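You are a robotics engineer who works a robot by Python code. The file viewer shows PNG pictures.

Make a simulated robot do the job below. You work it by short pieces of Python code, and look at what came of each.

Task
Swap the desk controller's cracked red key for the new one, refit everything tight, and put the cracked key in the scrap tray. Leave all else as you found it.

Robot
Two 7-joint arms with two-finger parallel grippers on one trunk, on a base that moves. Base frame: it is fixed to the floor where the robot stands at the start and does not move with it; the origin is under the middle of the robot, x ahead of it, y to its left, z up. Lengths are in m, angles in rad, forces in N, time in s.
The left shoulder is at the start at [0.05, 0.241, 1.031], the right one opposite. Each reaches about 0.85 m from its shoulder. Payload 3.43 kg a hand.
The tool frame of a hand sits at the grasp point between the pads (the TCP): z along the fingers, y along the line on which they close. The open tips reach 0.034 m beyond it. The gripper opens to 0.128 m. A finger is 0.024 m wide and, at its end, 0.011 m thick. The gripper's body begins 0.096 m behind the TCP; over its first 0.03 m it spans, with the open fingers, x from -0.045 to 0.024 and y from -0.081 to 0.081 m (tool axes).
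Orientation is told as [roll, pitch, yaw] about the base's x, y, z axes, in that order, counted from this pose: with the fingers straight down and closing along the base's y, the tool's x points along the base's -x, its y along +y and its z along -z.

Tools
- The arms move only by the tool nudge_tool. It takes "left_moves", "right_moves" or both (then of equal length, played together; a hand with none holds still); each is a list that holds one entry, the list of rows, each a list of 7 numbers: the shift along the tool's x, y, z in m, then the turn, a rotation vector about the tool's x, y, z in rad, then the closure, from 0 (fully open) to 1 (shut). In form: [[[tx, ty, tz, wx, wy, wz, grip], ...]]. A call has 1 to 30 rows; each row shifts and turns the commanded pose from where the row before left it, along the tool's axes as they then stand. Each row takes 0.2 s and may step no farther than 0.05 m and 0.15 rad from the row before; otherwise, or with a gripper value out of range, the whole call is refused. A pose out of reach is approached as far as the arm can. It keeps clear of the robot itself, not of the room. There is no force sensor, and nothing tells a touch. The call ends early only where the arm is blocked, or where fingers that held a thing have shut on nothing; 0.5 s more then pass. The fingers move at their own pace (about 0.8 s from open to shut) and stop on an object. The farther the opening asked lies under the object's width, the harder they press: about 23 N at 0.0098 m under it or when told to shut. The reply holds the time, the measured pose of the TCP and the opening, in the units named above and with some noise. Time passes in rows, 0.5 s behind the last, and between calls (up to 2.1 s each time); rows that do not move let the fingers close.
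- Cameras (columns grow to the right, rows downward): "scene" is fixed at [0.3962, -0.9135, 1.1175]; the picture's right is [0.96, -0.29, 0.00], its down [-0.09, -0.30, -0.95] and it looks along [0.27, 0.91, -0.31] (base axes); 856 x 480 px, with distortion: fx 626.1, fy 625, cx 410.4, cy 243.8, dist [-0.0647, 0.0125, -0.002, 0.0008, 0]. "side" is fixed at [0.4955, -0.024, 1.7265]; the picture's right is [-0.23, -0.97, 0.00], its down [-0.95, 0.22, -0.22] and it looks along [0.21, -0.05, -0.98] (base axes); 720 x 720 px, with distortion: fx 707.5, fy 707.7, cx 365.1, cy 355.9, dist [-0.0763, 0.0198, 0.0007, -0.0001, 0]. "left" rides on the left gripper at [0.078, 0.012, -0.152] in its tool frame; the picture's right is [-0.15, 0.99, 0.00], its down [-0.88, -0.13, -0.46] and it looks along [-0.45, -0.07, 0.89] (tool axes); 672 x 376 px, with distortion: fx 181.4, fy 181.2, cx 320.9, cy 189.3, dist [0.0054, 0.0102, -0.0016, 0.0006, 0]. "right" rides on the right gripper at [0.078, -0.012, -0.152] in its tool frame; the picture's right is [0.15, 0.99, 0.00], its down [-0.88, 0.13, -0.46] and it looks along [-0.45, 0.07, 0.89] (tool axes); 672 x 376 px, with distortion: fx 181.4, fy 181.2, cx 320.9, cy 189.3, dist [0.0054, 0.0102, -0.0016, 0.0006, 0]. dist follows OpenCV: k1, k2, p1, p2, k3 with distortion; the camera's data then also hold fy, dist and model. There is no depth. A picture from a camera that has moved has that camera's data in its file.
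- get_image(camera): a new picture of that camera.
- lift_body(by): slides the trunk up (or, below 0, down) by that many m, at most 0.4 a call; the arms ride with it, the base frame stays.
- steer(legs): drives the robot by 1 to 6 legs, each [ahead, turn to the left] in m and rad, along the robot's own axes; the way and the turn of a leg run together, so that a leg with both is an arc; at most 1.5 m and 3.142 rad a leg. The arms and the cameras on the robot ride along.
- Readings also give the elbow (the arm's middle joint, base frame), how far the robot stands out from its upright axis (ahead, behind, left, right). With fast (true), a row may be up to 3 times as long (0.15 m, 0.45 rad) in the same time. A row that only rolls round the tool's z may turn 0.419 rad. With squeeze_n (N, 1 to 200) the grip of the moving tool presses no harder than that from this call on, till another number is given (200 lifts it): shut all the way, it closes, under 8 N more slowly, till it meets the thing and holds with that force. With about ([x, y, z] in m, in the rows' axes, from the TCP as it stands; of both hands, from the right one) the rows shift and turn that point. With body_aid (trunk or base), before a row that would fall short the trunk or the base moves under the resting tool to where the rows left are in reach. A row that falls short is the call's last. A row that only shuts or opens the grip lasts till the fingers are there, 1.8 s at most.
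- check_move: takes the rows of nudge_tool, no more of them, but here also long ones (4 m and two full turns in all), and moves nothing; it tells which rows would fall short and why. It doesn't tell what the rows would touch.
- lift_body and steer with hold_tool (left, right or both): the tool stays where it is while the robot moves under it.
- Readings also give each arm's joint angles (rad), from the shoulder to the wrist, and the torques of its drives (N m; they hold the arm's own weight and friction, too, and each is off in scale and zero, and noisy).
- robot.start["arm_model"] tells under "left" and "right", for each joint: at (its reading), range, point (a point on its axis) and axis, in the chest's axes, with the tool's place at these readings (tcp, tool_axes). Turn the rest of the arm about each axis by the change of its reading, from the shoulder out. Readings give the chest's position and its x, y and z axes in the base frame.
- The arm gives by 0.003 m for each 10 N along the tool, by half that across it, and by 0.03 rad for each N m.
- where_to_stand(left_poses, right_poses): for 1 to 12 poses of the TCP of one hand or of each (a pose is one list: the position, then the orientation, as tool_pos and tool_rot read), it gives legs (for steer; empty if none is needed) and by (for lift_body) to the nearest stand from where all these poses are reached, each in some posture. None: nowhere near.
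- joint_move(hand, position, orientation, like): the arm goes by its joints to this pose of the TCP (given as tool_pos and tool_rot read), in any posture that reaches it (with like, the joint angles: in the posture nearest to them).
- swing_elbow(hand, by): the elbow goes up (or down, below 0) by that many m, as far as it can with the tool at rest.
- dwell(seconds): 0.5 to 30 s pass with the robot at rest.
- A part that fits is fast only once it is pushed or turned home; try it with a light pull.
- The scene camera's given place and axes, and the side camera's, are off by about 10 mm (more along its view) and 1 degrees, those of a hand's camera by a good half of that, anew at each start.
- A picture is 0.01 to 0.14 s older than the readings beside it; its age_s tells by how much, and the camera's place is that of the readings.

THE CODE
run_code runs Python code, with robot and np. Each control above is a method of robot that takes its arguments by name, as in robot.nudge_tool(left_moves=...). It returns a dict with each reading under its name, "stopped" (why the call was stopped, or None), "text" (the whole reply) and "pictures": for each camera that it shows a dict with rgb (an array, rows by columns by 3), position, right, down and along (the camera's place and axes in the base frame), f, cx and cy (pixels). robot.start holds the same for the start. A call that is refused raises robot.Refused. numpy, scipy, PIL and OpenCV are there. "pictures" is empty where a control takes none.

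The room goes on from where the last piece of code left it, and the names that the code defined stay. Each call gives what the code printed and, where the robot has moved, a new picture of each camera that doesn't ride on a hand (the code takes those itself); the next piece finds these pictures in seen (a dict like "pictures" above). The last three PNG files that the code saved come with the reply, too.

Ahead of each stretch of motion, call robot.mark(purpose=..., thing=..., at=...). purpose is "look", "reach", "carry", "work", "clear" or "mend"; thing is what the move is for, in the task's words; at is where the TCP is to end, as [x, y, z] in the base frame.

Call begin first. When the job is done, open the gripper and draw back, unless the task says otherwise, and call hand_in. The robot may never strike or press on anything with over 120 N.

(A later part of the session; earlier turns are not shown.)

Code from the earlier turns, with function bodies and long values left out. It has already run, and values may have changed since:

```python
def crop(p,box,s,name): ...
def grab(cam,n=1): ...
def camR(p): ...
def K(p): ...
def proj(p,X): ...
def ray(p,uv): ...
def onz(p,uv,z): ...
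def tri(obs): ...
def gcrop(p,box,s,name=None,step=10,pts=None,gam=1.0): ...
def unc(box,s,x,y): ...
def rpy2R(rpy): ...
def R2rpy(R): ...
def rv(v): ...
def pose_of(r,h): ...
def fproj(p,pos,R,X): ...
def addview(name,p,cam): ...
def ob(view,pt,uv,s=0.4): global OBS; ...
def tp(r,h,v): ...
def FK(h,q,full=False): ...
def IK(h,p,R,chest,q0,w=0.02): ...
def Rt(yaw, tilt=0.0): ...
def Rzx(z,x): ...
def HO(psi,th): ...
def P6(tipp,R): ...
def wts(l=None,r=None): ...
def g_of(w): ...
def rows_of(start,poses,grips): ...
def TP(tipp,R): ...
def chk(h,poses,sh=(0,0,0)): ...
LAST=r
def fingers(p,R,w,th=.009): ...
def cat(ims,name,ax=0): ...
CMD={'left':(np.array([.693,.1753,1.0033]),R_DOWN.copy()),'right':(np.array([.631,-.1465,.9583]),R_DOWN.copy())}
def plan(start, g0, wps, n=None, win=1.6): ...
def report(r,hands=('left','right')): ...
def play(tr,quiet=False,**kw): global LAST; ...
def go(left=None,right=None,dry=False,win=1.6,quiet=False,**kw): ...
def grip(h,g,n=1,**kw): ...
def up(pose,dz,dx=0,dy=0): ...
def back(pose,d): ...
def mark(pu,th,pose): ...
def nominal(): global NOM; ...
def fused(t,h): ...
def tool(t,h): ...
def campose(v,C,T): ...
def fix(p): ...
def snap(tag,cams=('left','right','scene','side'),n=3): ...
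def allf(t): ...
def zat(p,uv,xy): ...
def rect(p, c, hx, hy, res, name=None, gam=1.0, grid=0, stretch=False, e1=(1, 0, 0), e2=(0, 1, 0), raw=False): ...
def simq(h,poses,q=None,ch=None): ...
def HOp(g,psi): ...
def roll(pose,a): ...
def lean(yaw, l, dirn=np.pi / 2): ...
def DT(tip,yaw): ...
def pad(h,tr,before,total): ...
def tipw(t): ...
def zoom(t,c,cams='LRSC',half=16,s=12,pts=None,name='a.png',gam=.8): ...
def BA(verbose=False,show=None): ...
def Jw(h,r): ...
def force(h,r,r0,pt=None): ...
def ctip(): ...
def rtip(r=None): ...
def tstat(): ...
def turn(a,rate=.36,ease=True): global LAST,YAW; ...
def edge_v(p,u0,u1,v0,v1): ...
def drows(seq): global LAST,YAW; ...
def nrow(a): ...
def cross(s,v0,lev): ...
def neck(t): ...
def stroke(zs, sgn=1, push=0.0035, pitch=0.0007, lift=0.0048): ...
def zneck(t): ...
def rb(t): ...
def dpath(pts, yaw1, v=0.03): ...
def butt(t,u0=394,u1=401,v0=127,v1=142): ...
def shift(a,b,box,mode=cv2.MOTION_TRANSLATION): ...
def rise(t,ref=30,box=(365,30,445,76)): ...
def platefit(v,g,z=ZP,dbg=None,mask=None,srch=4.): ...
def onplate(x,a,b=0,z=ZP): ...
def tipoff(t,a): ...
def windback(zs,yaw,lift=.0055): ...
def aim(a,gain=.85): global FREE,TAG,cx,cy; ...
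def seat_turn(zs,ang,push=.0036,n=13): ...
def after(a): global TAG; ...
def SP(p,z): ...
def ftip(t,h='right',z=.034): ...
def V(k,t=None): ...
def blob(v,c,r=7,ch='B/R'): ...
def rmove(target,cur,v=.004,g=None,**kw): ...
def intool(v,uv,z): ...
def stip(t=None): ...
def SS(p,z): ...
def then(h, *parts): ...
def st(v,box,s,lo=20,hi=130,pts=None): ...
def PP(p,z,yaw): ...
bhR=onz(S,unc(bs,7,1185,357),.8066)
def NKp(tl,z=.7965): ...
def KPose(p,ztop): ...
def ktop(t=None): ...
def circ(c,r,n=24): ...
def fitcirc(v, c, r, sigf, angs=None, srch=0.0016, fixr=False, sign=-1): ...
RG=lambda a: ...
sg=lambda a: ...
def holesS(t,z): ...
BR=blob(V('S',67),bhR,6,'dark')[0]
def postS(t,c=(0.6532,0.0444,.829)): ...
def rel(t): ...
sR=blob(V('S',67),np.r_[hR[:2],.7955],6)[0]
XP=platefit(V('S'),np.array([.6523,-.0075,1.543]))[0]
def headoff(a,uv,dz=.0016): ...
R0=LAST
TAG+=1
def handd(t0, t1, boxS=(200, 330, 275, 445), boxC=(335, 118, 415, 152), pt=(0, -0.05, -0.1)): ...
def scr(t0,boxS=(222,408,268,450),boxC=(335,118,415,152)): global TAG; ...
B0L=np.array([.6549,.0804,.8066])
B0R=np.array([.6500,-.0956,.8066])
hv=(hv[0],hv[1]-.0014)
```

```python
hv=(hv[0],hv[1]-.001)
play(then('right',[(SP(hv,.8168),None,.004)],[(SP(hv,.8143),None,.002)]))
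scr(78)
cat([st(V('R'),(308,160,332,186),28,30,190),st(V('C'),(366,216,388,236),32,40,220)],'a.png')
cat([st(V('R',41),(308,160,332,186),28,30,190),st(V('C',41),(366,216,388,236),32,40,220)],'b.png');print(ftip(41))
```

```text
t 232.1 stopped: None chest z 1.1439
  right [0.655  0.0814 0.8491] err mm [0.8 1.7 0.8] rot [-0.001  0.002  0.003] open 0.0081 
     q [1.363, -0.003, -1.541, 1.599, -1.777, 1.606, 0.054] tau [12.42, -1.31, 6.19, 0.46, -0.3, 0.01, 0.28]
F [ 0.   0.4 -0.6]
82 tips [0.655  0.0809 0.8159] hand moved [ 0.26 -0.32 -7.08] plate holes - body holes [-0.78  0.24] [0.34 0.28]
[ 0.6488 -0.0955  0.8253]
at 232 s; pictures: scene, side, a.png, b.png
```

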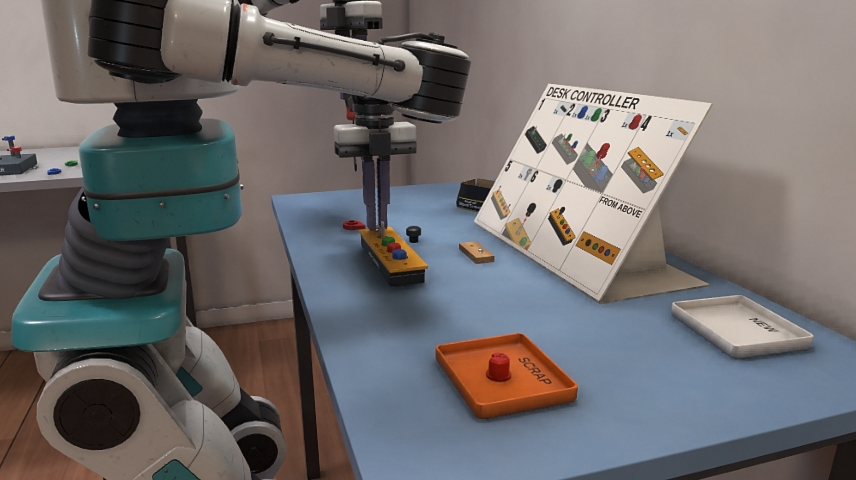

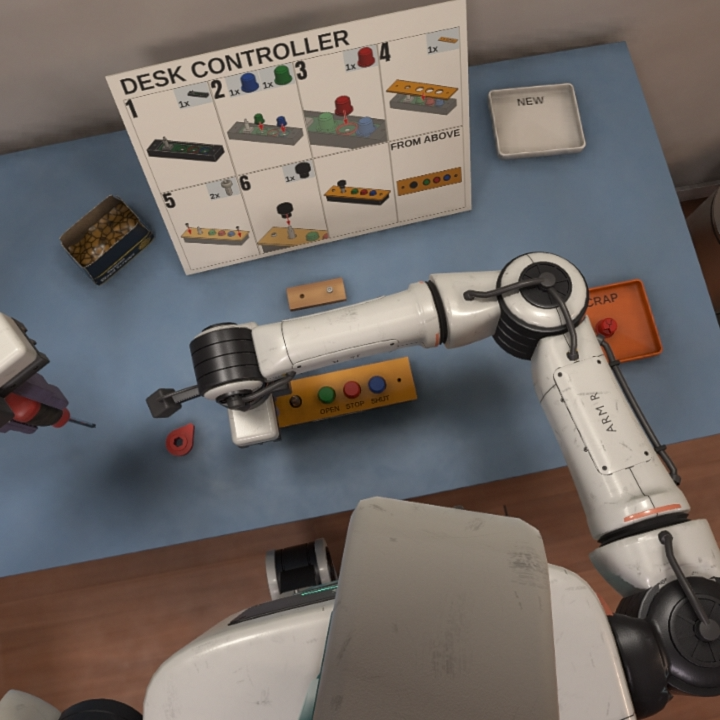

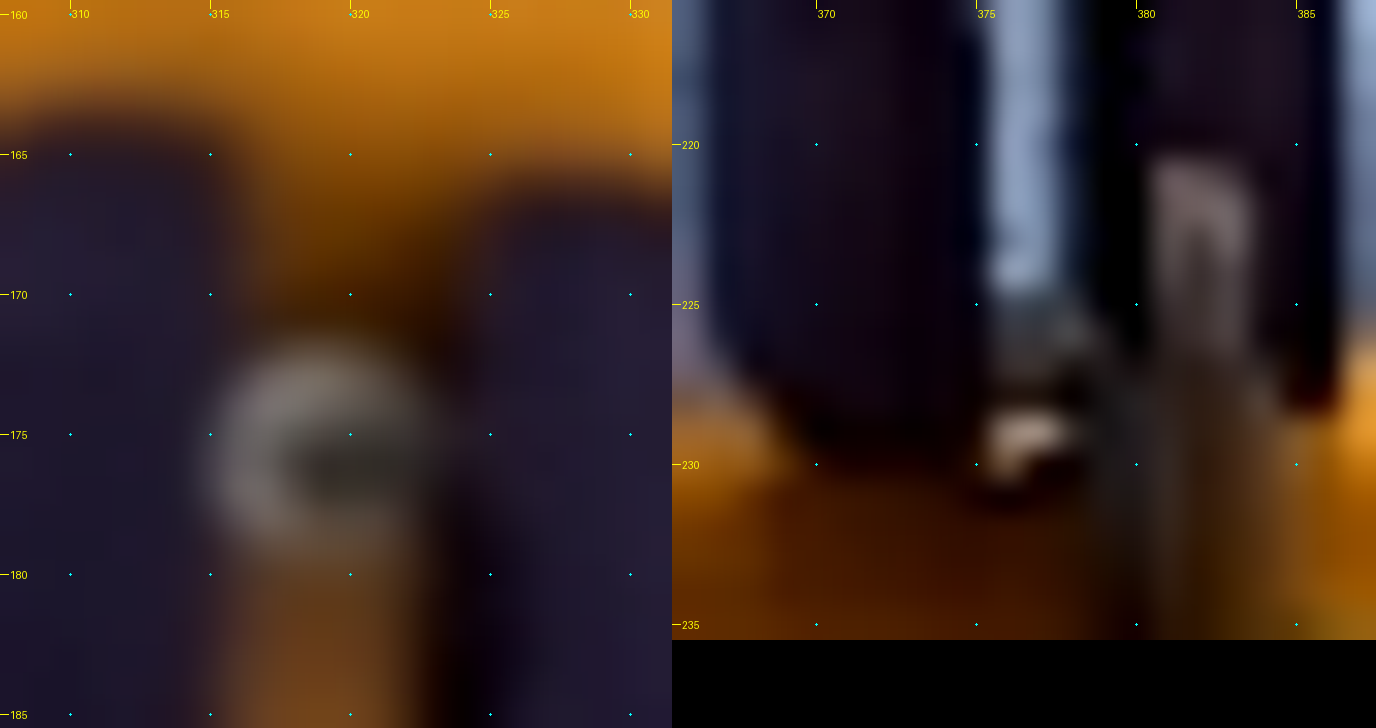

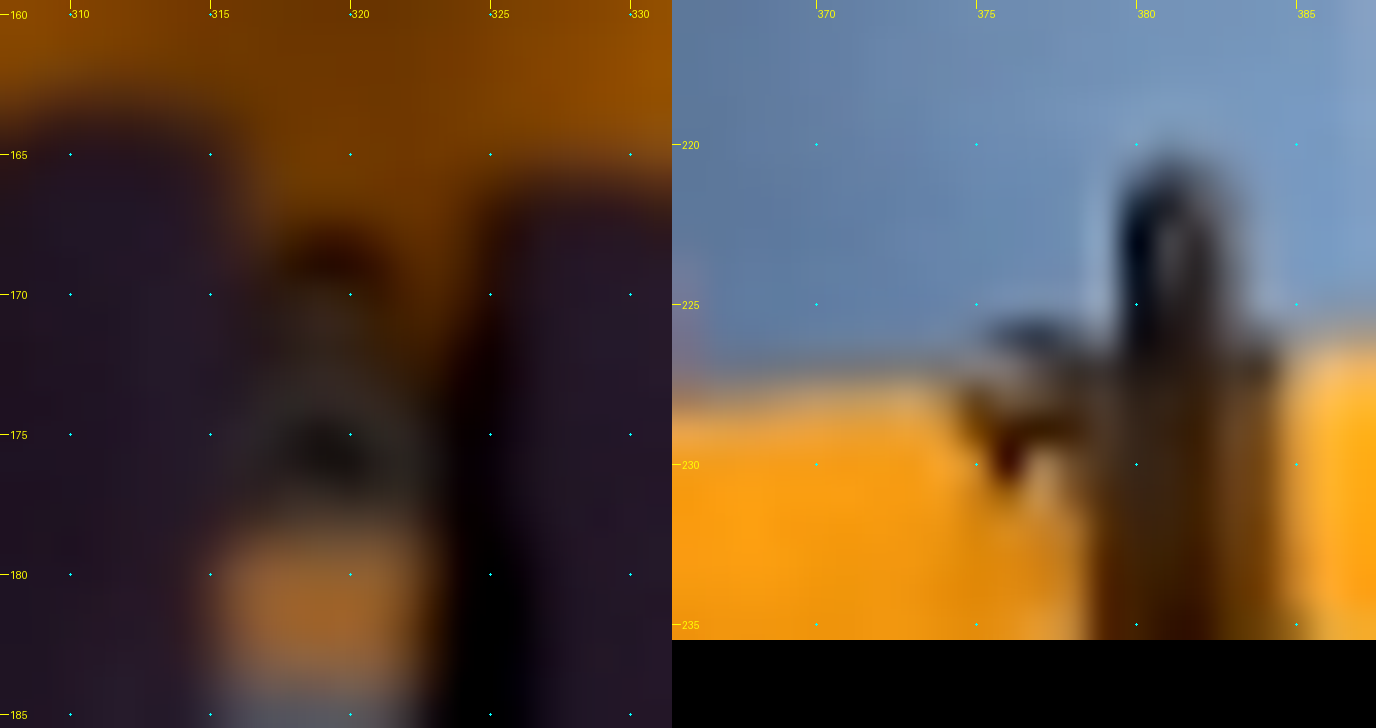

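```python
play(then('right',[(SP((hv[0]+.0002,hv[1]+.0002),.8123),None,.002)]))
scr(78)
cat([st(V('R'),(308,160,332,186),28,30,190),st(V('C'),(366,216,388,236),32,40,220)],'a.png')
```

```text
t 232.9 stopped: None chest z 1.1439
  right [0.6542 0.081  0.8485] err mm [-0.2  1.1  2.2] rot [-0.004  0.005  0.003] open 0.0081 
     q [1.361, -0.007, -1.543, 1.59, -1.775, 1.606, 0.047] tau [13.33, -2.21, 6.43, -0.63, -0.77, -0.34, 0.26]
F [-1.8 -1.   0.2]
83 tips [0.6541 0.0806 0.8139] hand moved [ 0.75  0.18 -9.03] plate holes - body holes [-0.75  0.25] [0.35 0.29]
at 233 s; pictures: scene, side, a.png
```

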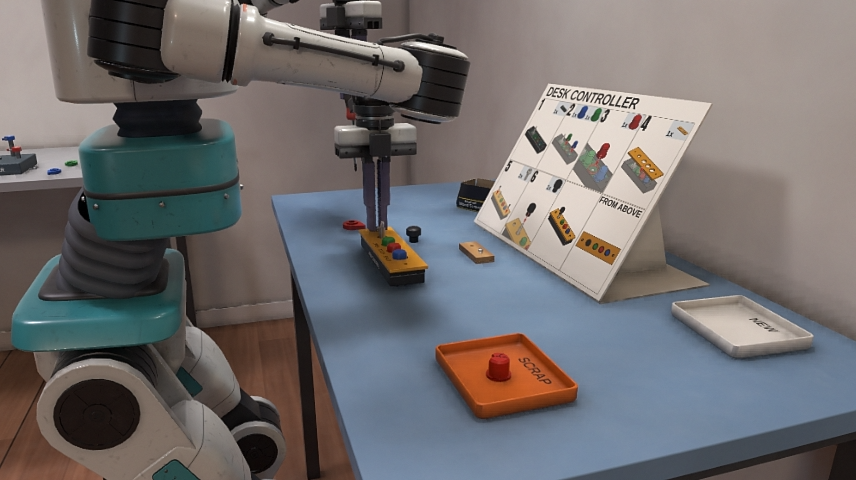

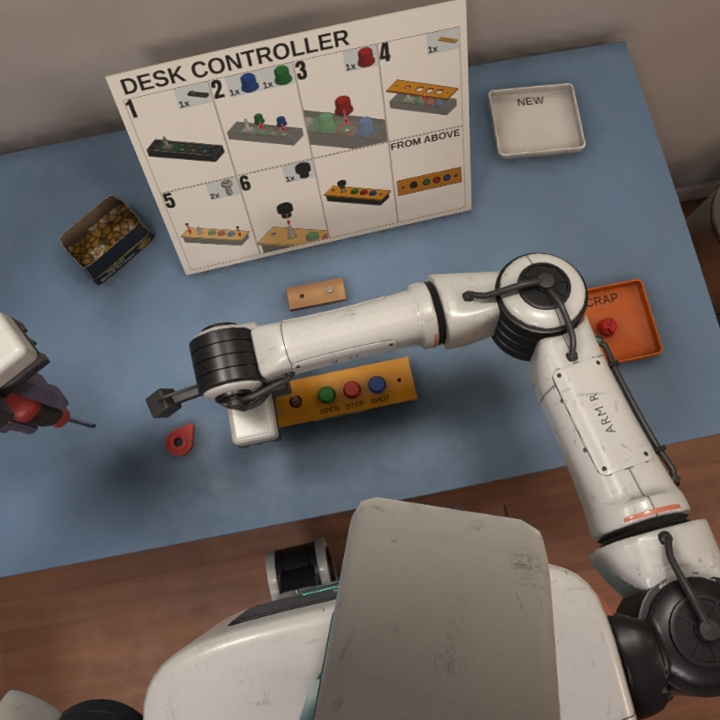

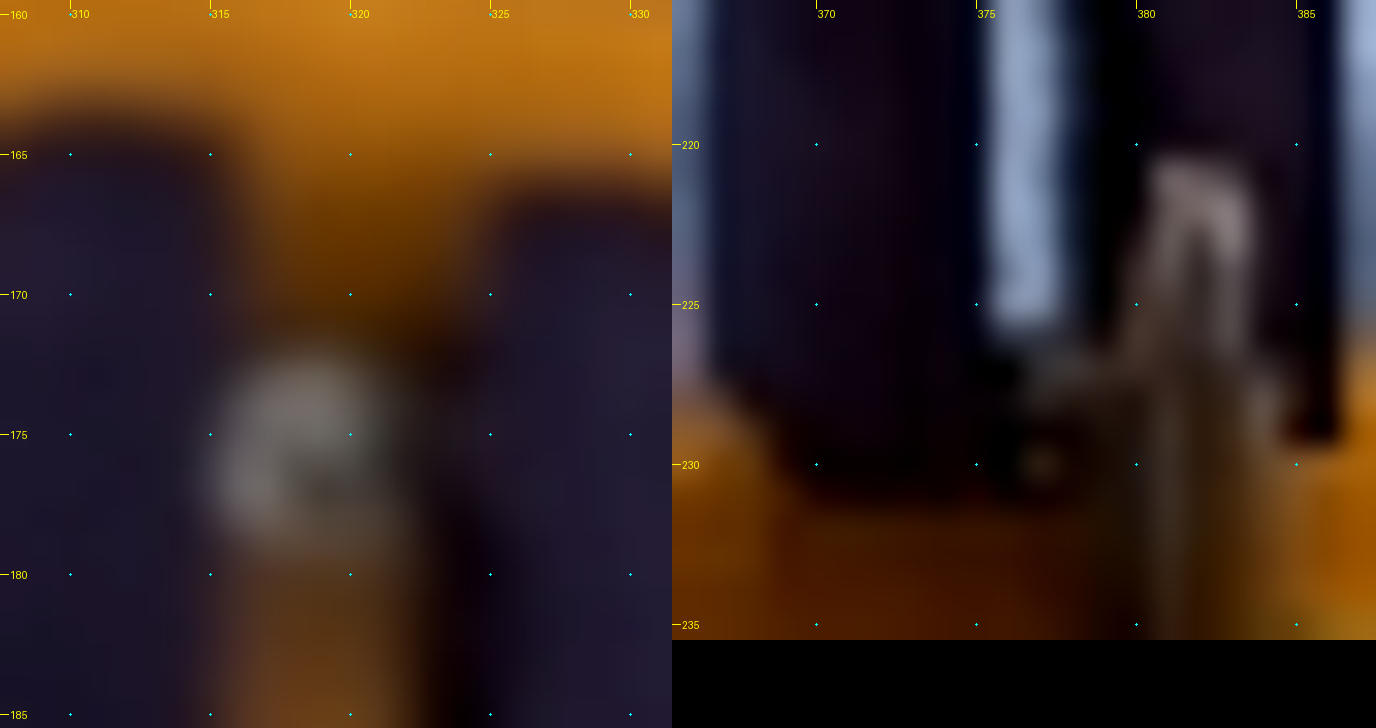

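```python
P0=CMD['right']
mark('clear','left screw',up(P0,.02))
play(then('right',('grip',g_of(.017),1)),quiet=True)
tgt=(sR[0]-.0008,sR[1]-.0003)
mark('reach','right screw',SP(tgt,.792))
go(None,[(up(P0,.008),None,.008),(up(P0,.025,.02),None,.016),(SP((.73,.03),.838),g_of(.018),.028),(SP(tgt,.818),None,.022),(SP(tgt,.7995),None,.009)])
TAG+=1;snap(TAG,('right','scene','side'),5);print(TAG,ftip(TAG))
print(rel(TAG))
XP=platefit(V('S'),np.array([.6523,-.0075,1.543]))[0];pL=onplate(XP,.088);pR=onplate(XP,-.088);print(pL,pR)
print('left head',blob(V('S'),np.r_[pL[:2],.8165],6))
hb=blob(V('R'),np.r_[sR[:2],.7955],7);print(hb)
zoom(TAG,np.r_[sR[:2],.7955],'RC',25,12,[hb[0],np.r_[ftip(TAG)[:2],.7955]],'a.png')
cat([st(V('C',t),(366,216,388,236),32,40,220) for t in (TAG,41)],'b.png')
```

```text
t 236.9 stopped: None chest z 1.1439
  right [ 0.798  -0.0315  0.8338] err mm [-0.5  1.4  0.3] rot [0.005 0.004 0.005] open 0.0173 
     q [1.379, 0.218, -1.513, 1.3, -1.751, 1.532, -0.463] tau [15.07, -1.55, 5.8, -0.17, -0.33, -0.05, 0.23]
84 [ 0.7985 -0.0324  0.7999]
(array([ 0.6523, -0.0074,  1.5489]), 183, array([0.6532, 0.0444]), array([0.25, 0.24]))
[0.6542 0.0806 0.8106] [ 0.6503 -0.0953  0.8106]
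left head (array([0.6543, 0.0804, 0.8165]), array([267.9635, 405.9171]))
(array([ 0.799 , -0.0327,  0.7955]), array([319.3958, 173.2275]))
at 237 s; pictures: scene, side, a.png, b.png
```

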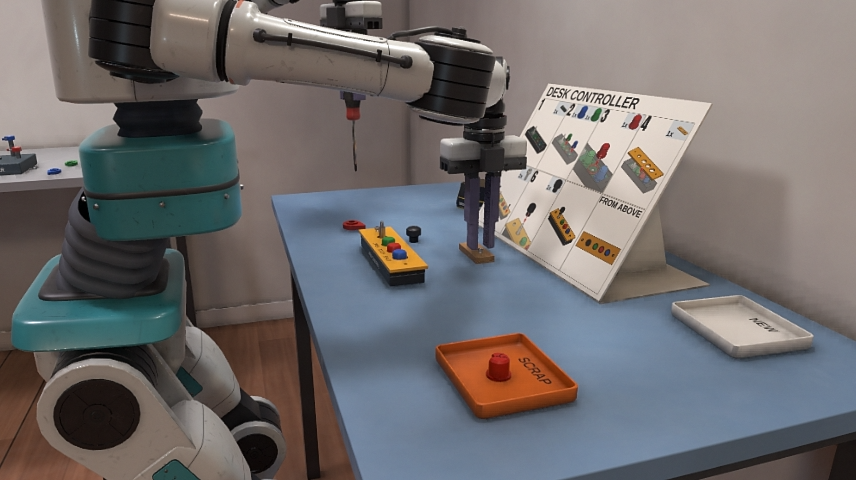

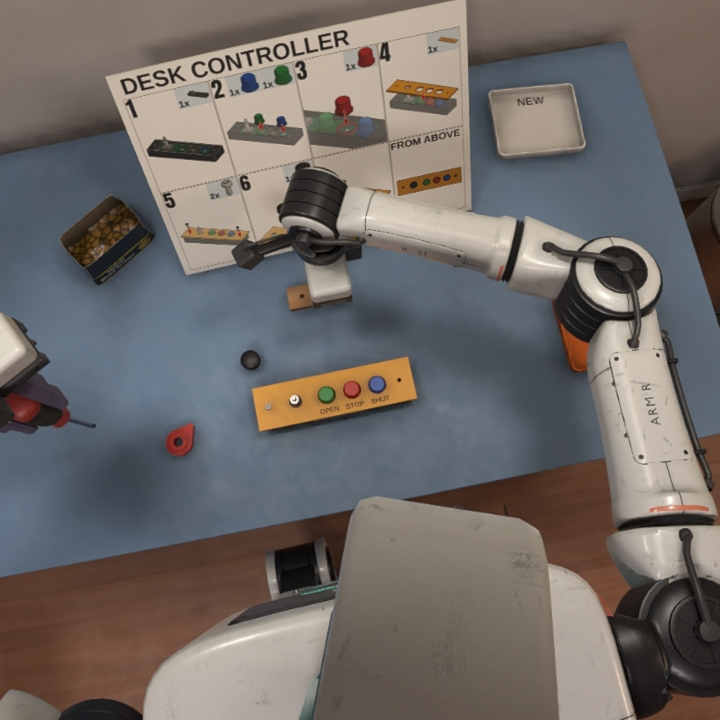

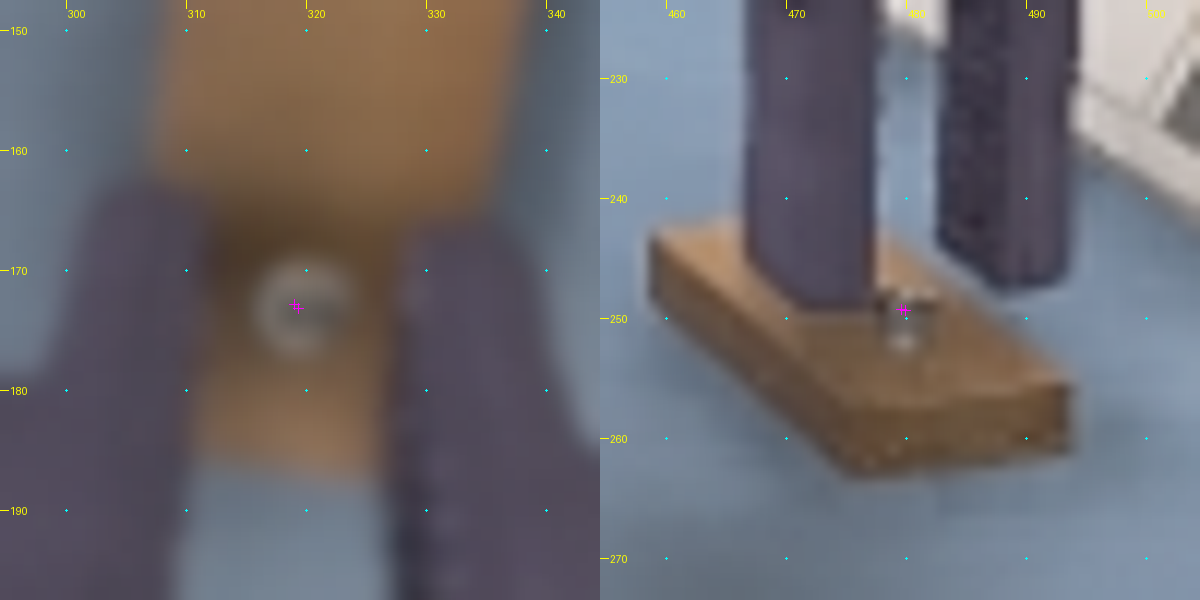

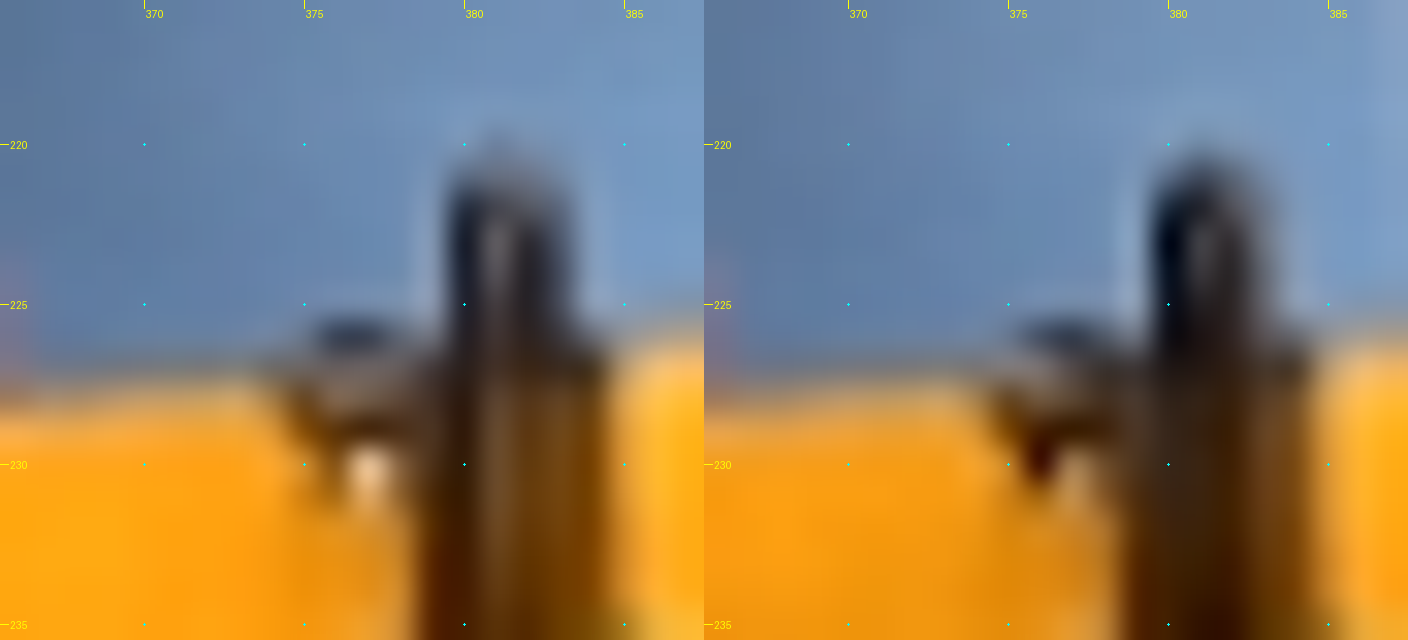

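```python
tgt=(tgt[0]+.0003,tgt[1]-.0002)
go(None,[(SP(tgt,.7917),g_of(.016),.004)],win=1,quiet=True)
grip('right',1,squeeze_n=10)
TAG+=1;snap(TAG,('right','scene'),4);print(TAG,ftip(TAG));zg=ftip(TAG)[2]
zoom(TAG,np.r_[sR[:2],.7955],'RC',20,15,[np.r_[ftip(TAG)[:2],.7955]],'a.png',gam=.6)
assert .006<LAST['right_opening']<.0095
S0p=CMD['right']
hv=(pR[0]-.0005,pR[1]-.0003)
mark('carry','right screw',SP(hv,.813))
go(None,[(up(S0p,.011),None,.005),(up(S0p,.03,-.012,-.004),None,.015),(SP((.755,-.062),.84),None,.025),(SP((.685,hv[1]),.84),None,.025),(SP(hv,.835),None,.018),(SP(hv,zg+.029),None,.006)])
TAG+=1;snap(TAG,('right','scene','side'),8);print(TAG,ftip(TAG));R0=LAST
cat([st(V('R'),(308,160,332,186),28,20,150),st(V('C'),(394,248,416,270),32,30,220,proj(fix(V('C')),pR))],'b.png')
gcrop(V('S'),(330,320,470,450),6,'c.png',10)
```

```text
t 239.0 stopped: None chest z 1.1439
  right [ 0.7999 -0.0327  0.8259] err mm [1.1 0.4 0.2] rot [0.005 0.004 0.005] open 0.0083 
     q [1.367, 0.215, -1.52, 1.288, -1.759, 1.518, -0.469] tau [15.66, -1.39, 5.94, 0.08, -0.25, 0.03, 0.24]
85 [ 0.7994 -0.0326  0.7921]
t 242.4 stopped: None chest z 1.1439
  right [ 0.6509 -0.0977  0.8559] err mm [ 1.1 -2.1  0.8] rot [-0.002 -0.003  0.002] open 0.0083 
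     q [1.353, 0.576, -1.51, 2.066, -1.759, 1.607, -0.059] tau [11.38, -0.94, 5.61, 0.02, -0.33, -0.06, 0.3]
86 [ 0.6505 -0.0975  0.8214]
at 242 s; pictures: scene, side, a.png, b.png, c.png
```

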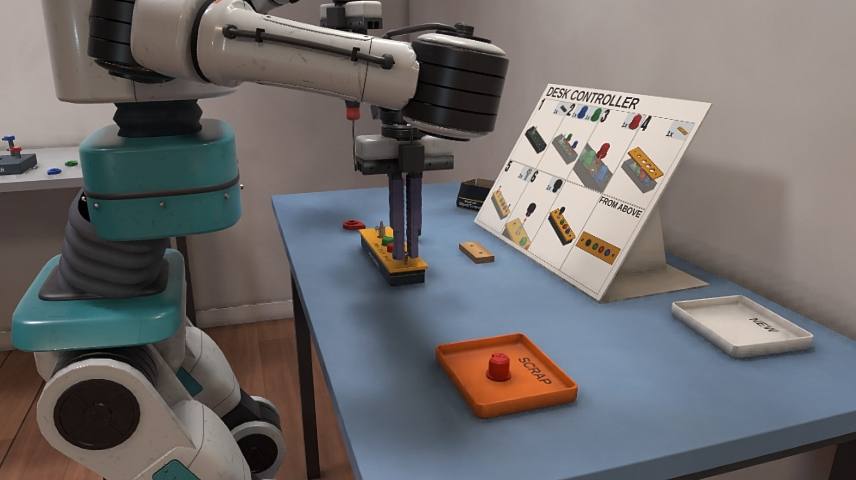

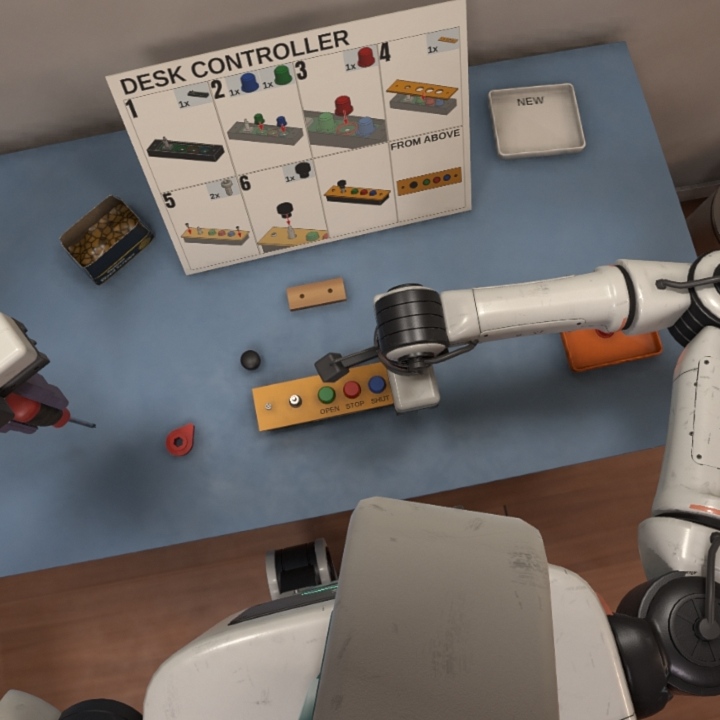

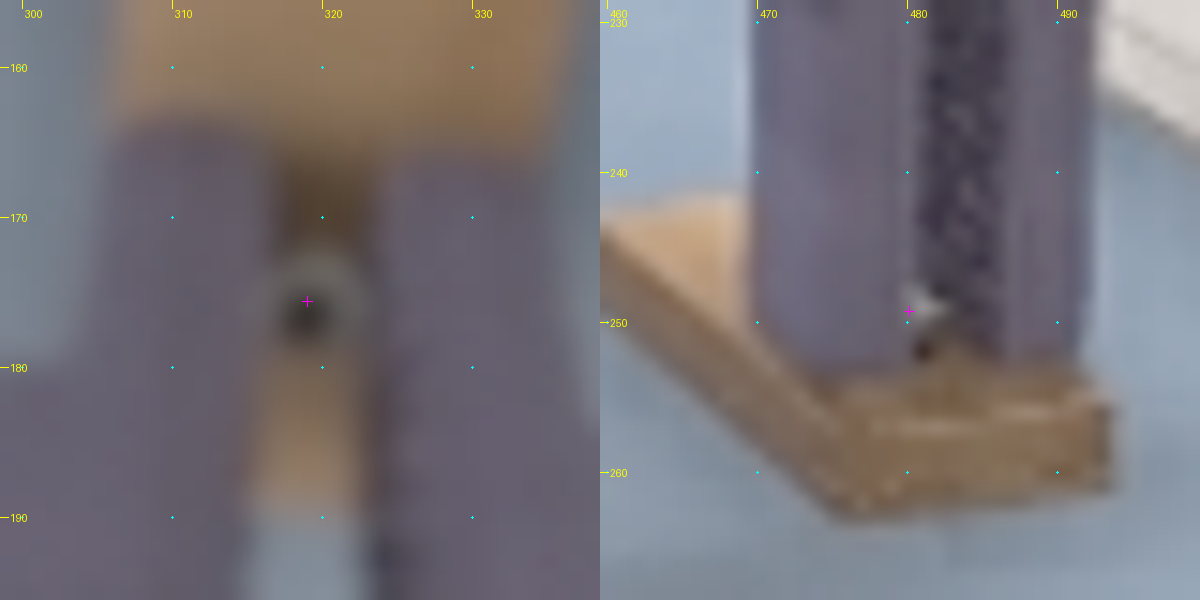

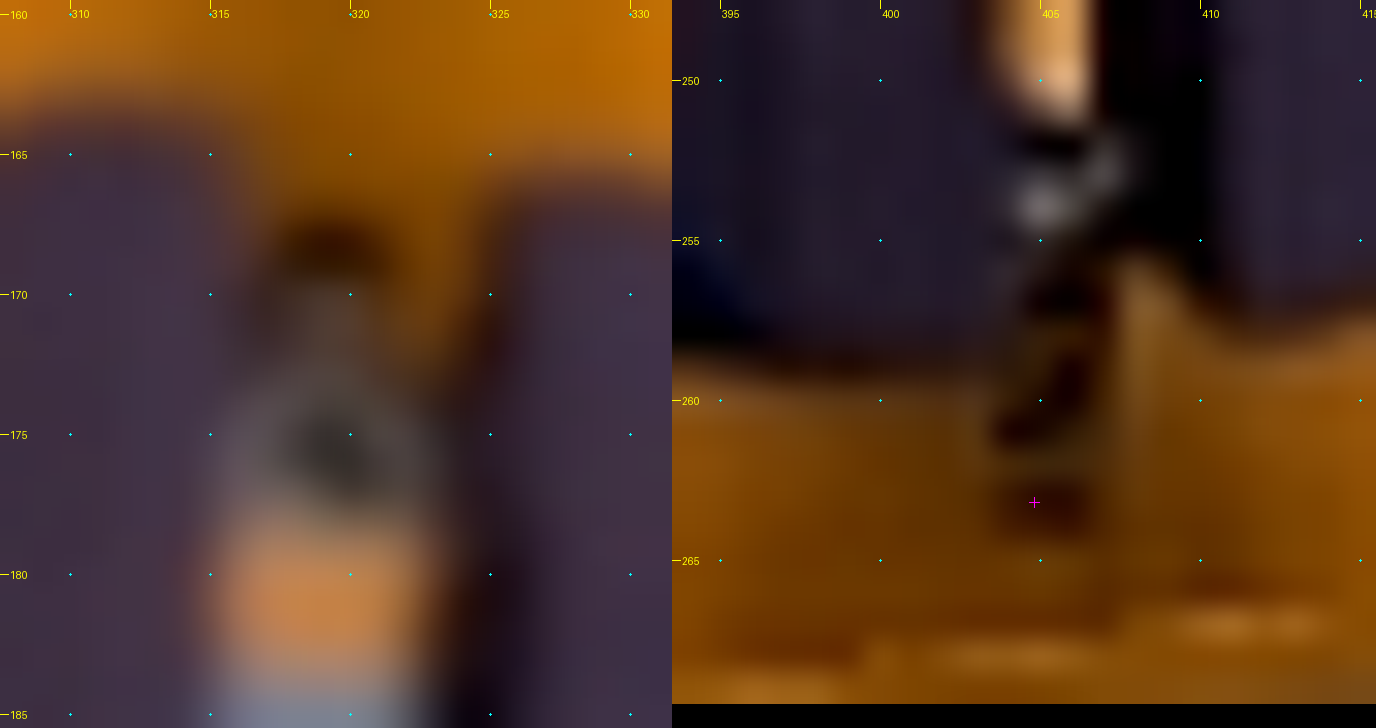

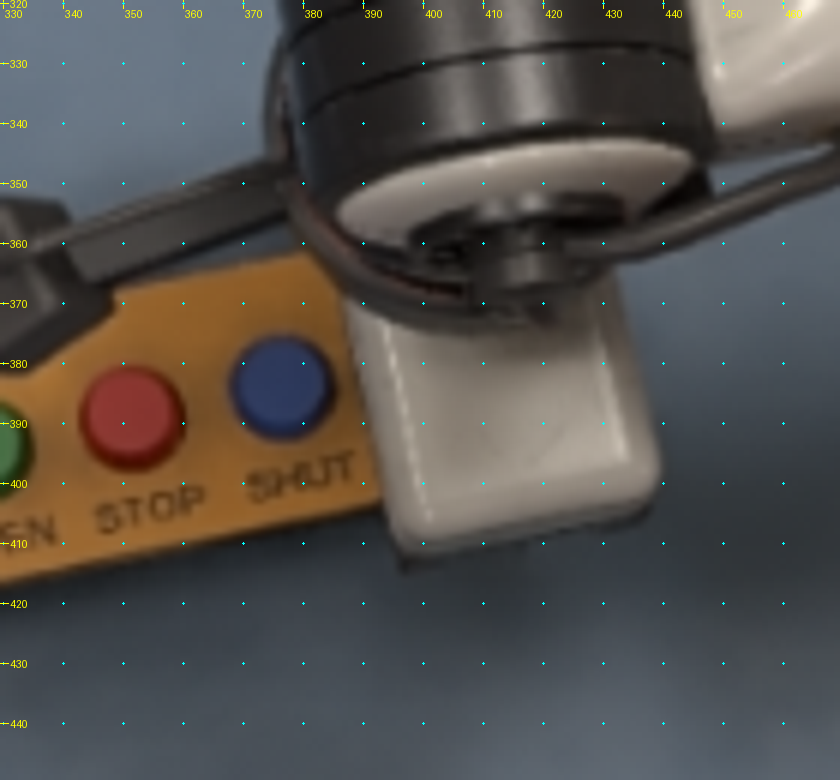

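```python
f=fix(V('R'));p,R=tool(TAG,'right')
xr=platefit(V('R'),XP[:3].copy(),dbg='a.png');hR_=onplate(xr[0],-.088);print(xr,hR_,ftip(TAG))
print('hole px',proj(f,[hR_,hR_+[0,.0025,0]]))
print('axis px',proj(f,[p+R@[0,0,.0305],p+R@[0,0,.043],p+R@[.002,0,.043]]))
print('head',onz(f,(319.2,175.6),ftip(TAG)[2]+.0034),'tip edge',onz(f,(319.5,169.4),ftip(TAG)[2]-.009),'hole edge',onz(f,(319.4,167.2),.8106))
a=V('R')['rgb'].astype(int);print(a[163:182,315:325,2]);print(a[163:182,315:325,0])
fc=fix(V('C'));print(zat(fc,(405.1,261.7),pR),zat(fc,(405.1,263.3),pR))
print(V('C')['rgb'][256:266,401:410,0])
```

```text
(array([ 0.6527, -0.0083,  1.5473, -0.059 ]), 106, 0.038680510750072034) [ 0.6506 -0.0963  0.8106] [ 0.6505 -0.0975  0.8214]
hole px [[319.2326 169.7686]
 [319.4596 167.7452]]
axis px [[319.0315 175.6779]
 [319.0436 171.3346]
 [319.2768 169.7214]]
head [ 0.6506 -0.0975  0.8248] tip edge [ 0.6508 -0.0951  0.8124] hole edge [ 0.6504 -0.0932  0.8106]
[[33 29 25 21 20 20 20 20 20 20]
 [38 32 27 22 19 19 19 20 20 22]
 [42 37 29 24 21 20 19 19 20 23]
 [46 40 32 25 21 20 20 18 20 23]
 [49 43 34 24 18 17 18 18 21 24]
 [51 45 34 21 12 10 13 17 22 25]
 [52 46 35 26 22 19 16 19 23 25]
 [52 45 37 37 40 37 28 25 25 26]
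 [53 47 40 42 45 43 34 30 27 25]
 [54 49 45 46 47 44 38 33 29 26]
 [55 52 52 53 52 49 42 36 31 29]
 [56 58 59 56 50 49 48 43 35 32]
 [59 63 61 52 44 45 52 51 42 36]
 [60 65 61 53 44 42 49 52 45 38]
 [59 66 66 62 53 46 49 51 44 37]
 [59 65 69 67 62 57 56 54 44 37]
 [57 65 68 67 65 64 61 56 45 36]
 [57 63 65 63 62 60 59 53 41 32]
 [56 62 61 58 56 56 54 47 35 26]]
[[ 85  88  89  90  91  93  94  96  99 101]
 [ 74  79  84  87  89  91  92  95  97  99]
 [ 66  73  80  84  87  88  90  92  93  94]
 [ 62  69  76  80  82  84  86  87  87  85]
 [ 59  66  70  70  68  71  76  81  84  78]
 [ 58  62  62  54  49  52  62  75  81  74]
 [ 57  58  54  48  47  49  56  70  78  71]
 [ 54  53  50  53  57  60  62  70  75  67]
 [ 54  51  50  54  60  63  64  70  71  59]
 [ 54  52  52  56  60  61  62  65  63  52]
 [ 54  54  57  60  61  61  59  58  54  46]
 [ 55  60  63  61  57  57  59  56  48  42]
 [ 58  64  64  57  49  51  59  58  48  41]
 [ 60  68  66  58  50  48  55  58  51  42]
 [ 62  72  75  72  63  56  59  61  53  43]
 [ 65  80  89  89  82  78  77  73  59  46]
 [ 71  90 103 105 102 101  98  88  68  49]
 [ 77  99 113 117 117 115 111  96  71  48]
 [ 79 102 116 120 120 119 113  95  67  43]]
[ 0.6508 -0.0955  0.8129] [ 0.6507 -0.0955  0.8104]
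[[ 58  56  58  66  58  46  62  95  72]
 [ 58  57  59  62  43  36  60 121 112]
 [ 57  56  61  62  68  69  70 121 118]
 [ 65  65  69  65  67  50  76 117 116]
 [ 92  89  89  71  55  48  80 112 113]
 [ 99  96  94  55  52  66  84 107 107]
 [101  98  98  84  77  79  89 105 107]
 [103 100  94  76  64  65  88 104 106]
 [102 101  98  84  78  75  89 101 103]
 [106 105 104 105 106 102  98 104 107]]
at 242 s; pictures: a.png
```

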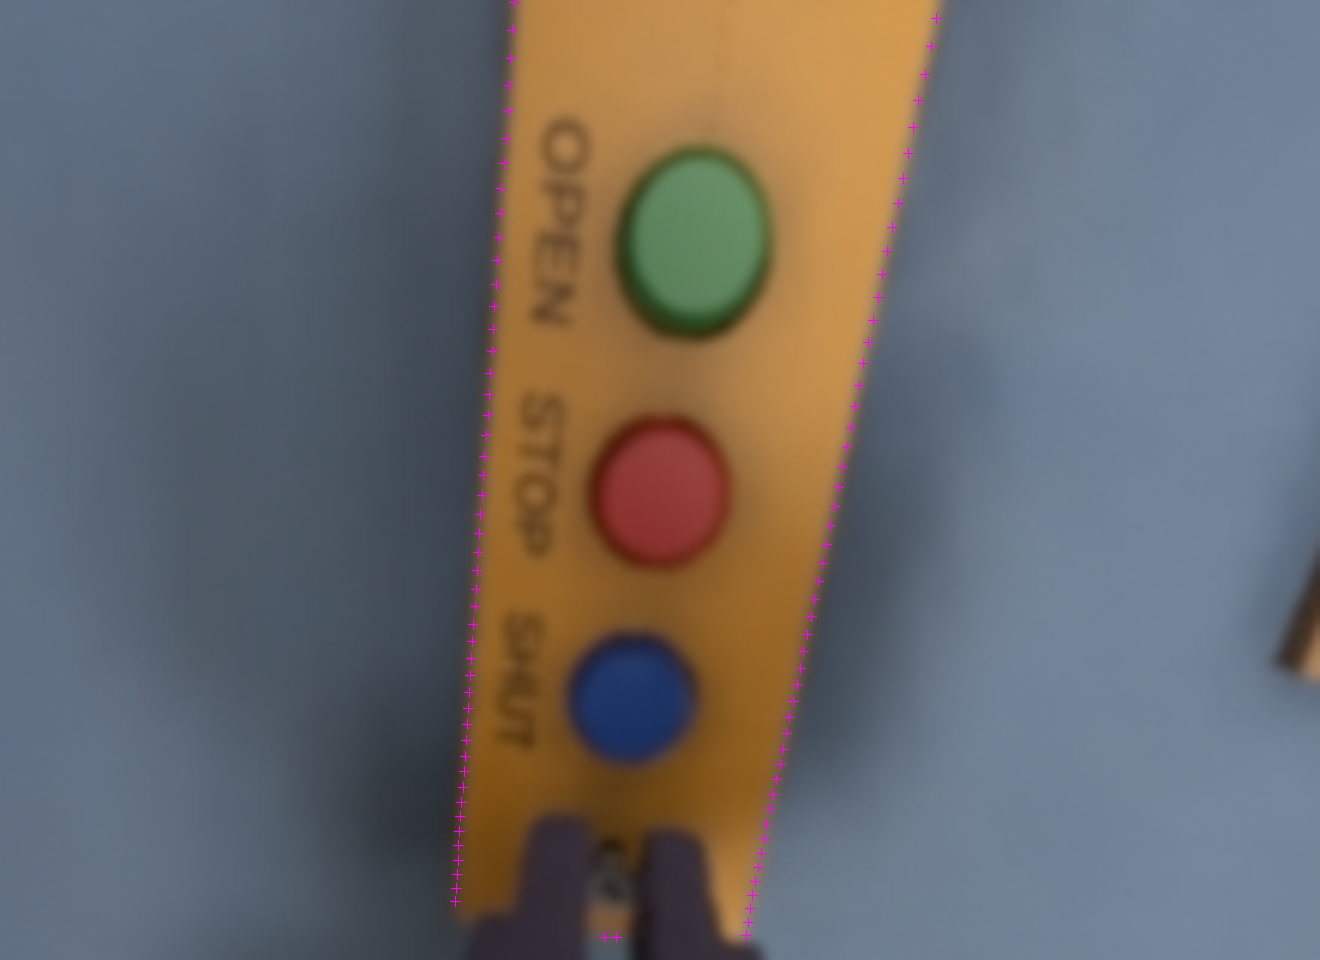

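```python
def scr2(t0=86):
    global TAG
    F=force('right',LAST,R0,(0,0,.044)).round(1)
    TAG+=1;snap(TAG,('right','scene','side'),6);x=platefit(V('S'),XP[:3].copy())[0]
    xr=platefit(V('R'),XP[:3].copy())[0];p,R=tool(TAG,'right');o=((p+R@[.0002,0.0001,.043]-onplate(xr,-.088))[:2]*1e3).round(2)
    pb=((onplate(x,-.088)-B0R)[:2]*1e3).round(2)
    print(TAG,'F',F,'tips',ftip(TAG),'hand moved',handd(t0,TAG,(398,385,445,418),(356,132,458,172)),'tip-plate hole',o,'plate hole-body hole',pb)
    cat([st(V('R'),(308,160,332,186),28,20,150),st(V('C'),(394,248,416,270),32,30,220,proj(fix(V('C')),pR))],'b.png')
    return o,pb,F
hv=(hv[0]-.0002,hv[1]+.0006)
play(then('right',[(SP(hv,zg+.0278),None,.002)]))
o,pb,F=scr2()
```

```text
t 242.9 stopped: None chest z 1.1439
  right [ 0.6512 -0.0951  0.8547] err mm [ 1.6 -0.1  0.8] rot [-0.002 -0.001  0.002] open 0.0083 
     q [1.351, 0.572, -1.511, 2.063, -1.763, 1.606, -0.059] tau [11.49, -0.92, 5.73, -0.06, -0.3, -0.02, 0.24]
87 F [ 0.1  0.1 -0.5] tips [ 0.6513 -0.0952  0.8211] hand moved [ 0.03  0.85 -0.94] tip-plate hole [0.12 0.08] plate hole-body hole [0.22 0.27]
at 243 s; pictures: scene, side, b.png
```

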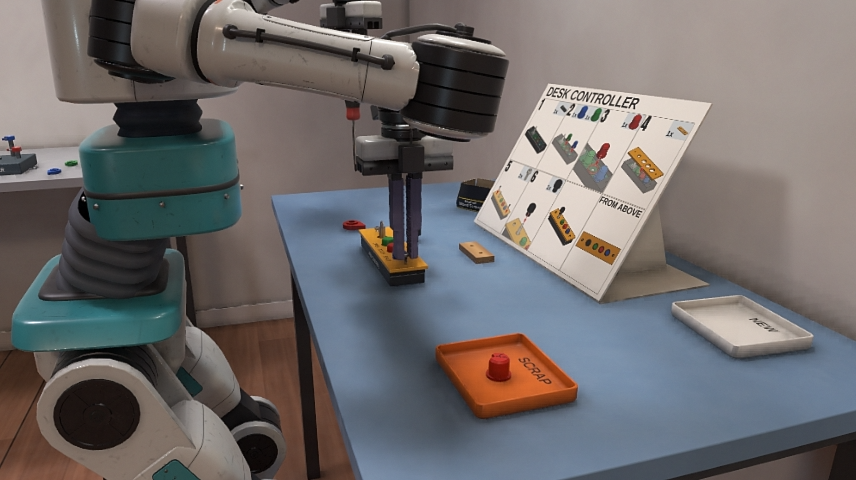

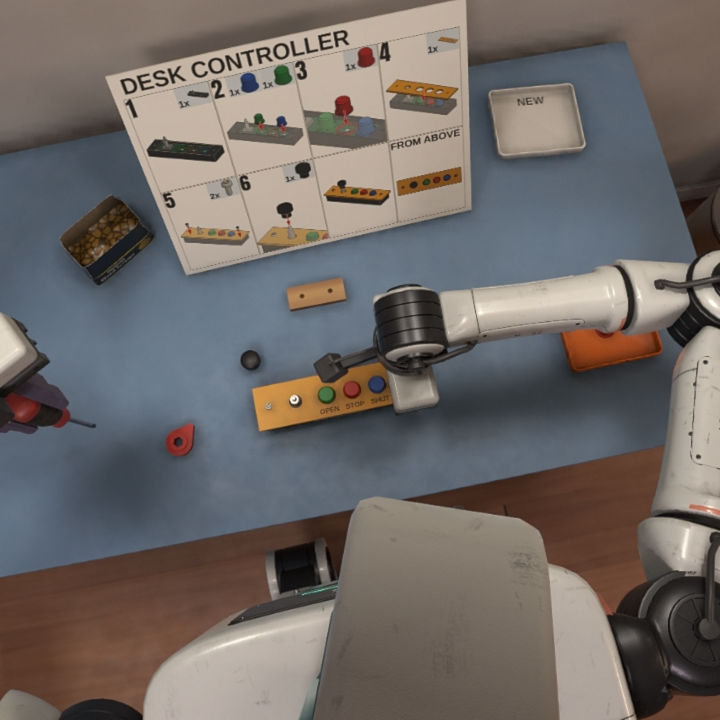

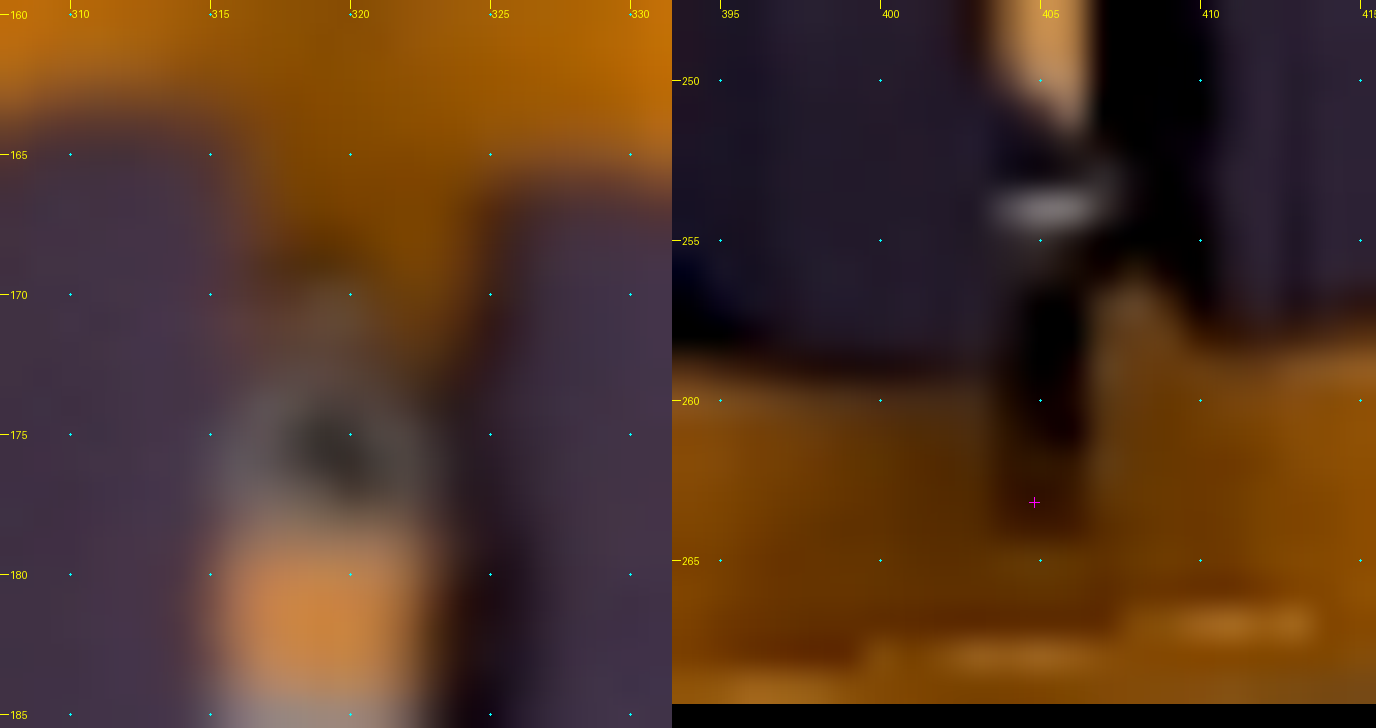

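```python
hv=(hv[0]-.0001,hv[1]-.0001)
play(then('right',[(SP(hv,zg+.0243),None,.002)]))
o,pb,F=scr2()
if np.abs(o+pb).max()<.8 and F[2]<2.5:
    d=-(o+pb)*.6e-3;hv=(hv[0]+d[0],hv[1]+d[1])
    play(then('right',[(SP(hv,zg+.0198),None,.002)]))
    o,pb,F=scr2()
```

```text
t 243.8 stopped: None chest z 1.1439
  right [ 0.6504 -0.0946  0.8501] err mm [ 0.9  0.5 -0.3] rot [-0.001 -0.001  0.002] open 0.0083 
     q [1.346, 0.571, -1.517, 2.061, -1.77, 1.6, -0.059] tau [11.36, -0.73, 5.57, 0.14, -0.33, -0.06, 0.25]
88 F [ 0.  0. -0.] tips [ 0.6502 -0.0953  0.8171] hand moved [ 0.25  1.41 -3.94] tip-plate hole [ 0.13 -0.15] plate hole-body hole [0.2 0.3]
t 244.7 stopped: None chest z 1.1439
  right [ 0.6507 -0.0954  0.8464] err mm [ 1.4 -0.2  0.5] rot [-0.002 -0.001  0.002] open 0.0083 
     q [1.337, 0.572, -1.524, 2.059, -1.782, 1.593, -0.061] tau [11.25, -0.71, 5.72, 0.06, -0.44, -0.15, 0.28]
89 F [-0.4 -0.3  0.2] tips [ 0.6498 -0.0957  0.8123] hand moved [ 0.09  1.13 -8.41] tip-plate hole [-0.59 -0.3 ] plate hole-body hole [0.56 0.35]
at 245 s; pictures: scene, side, b.png
```

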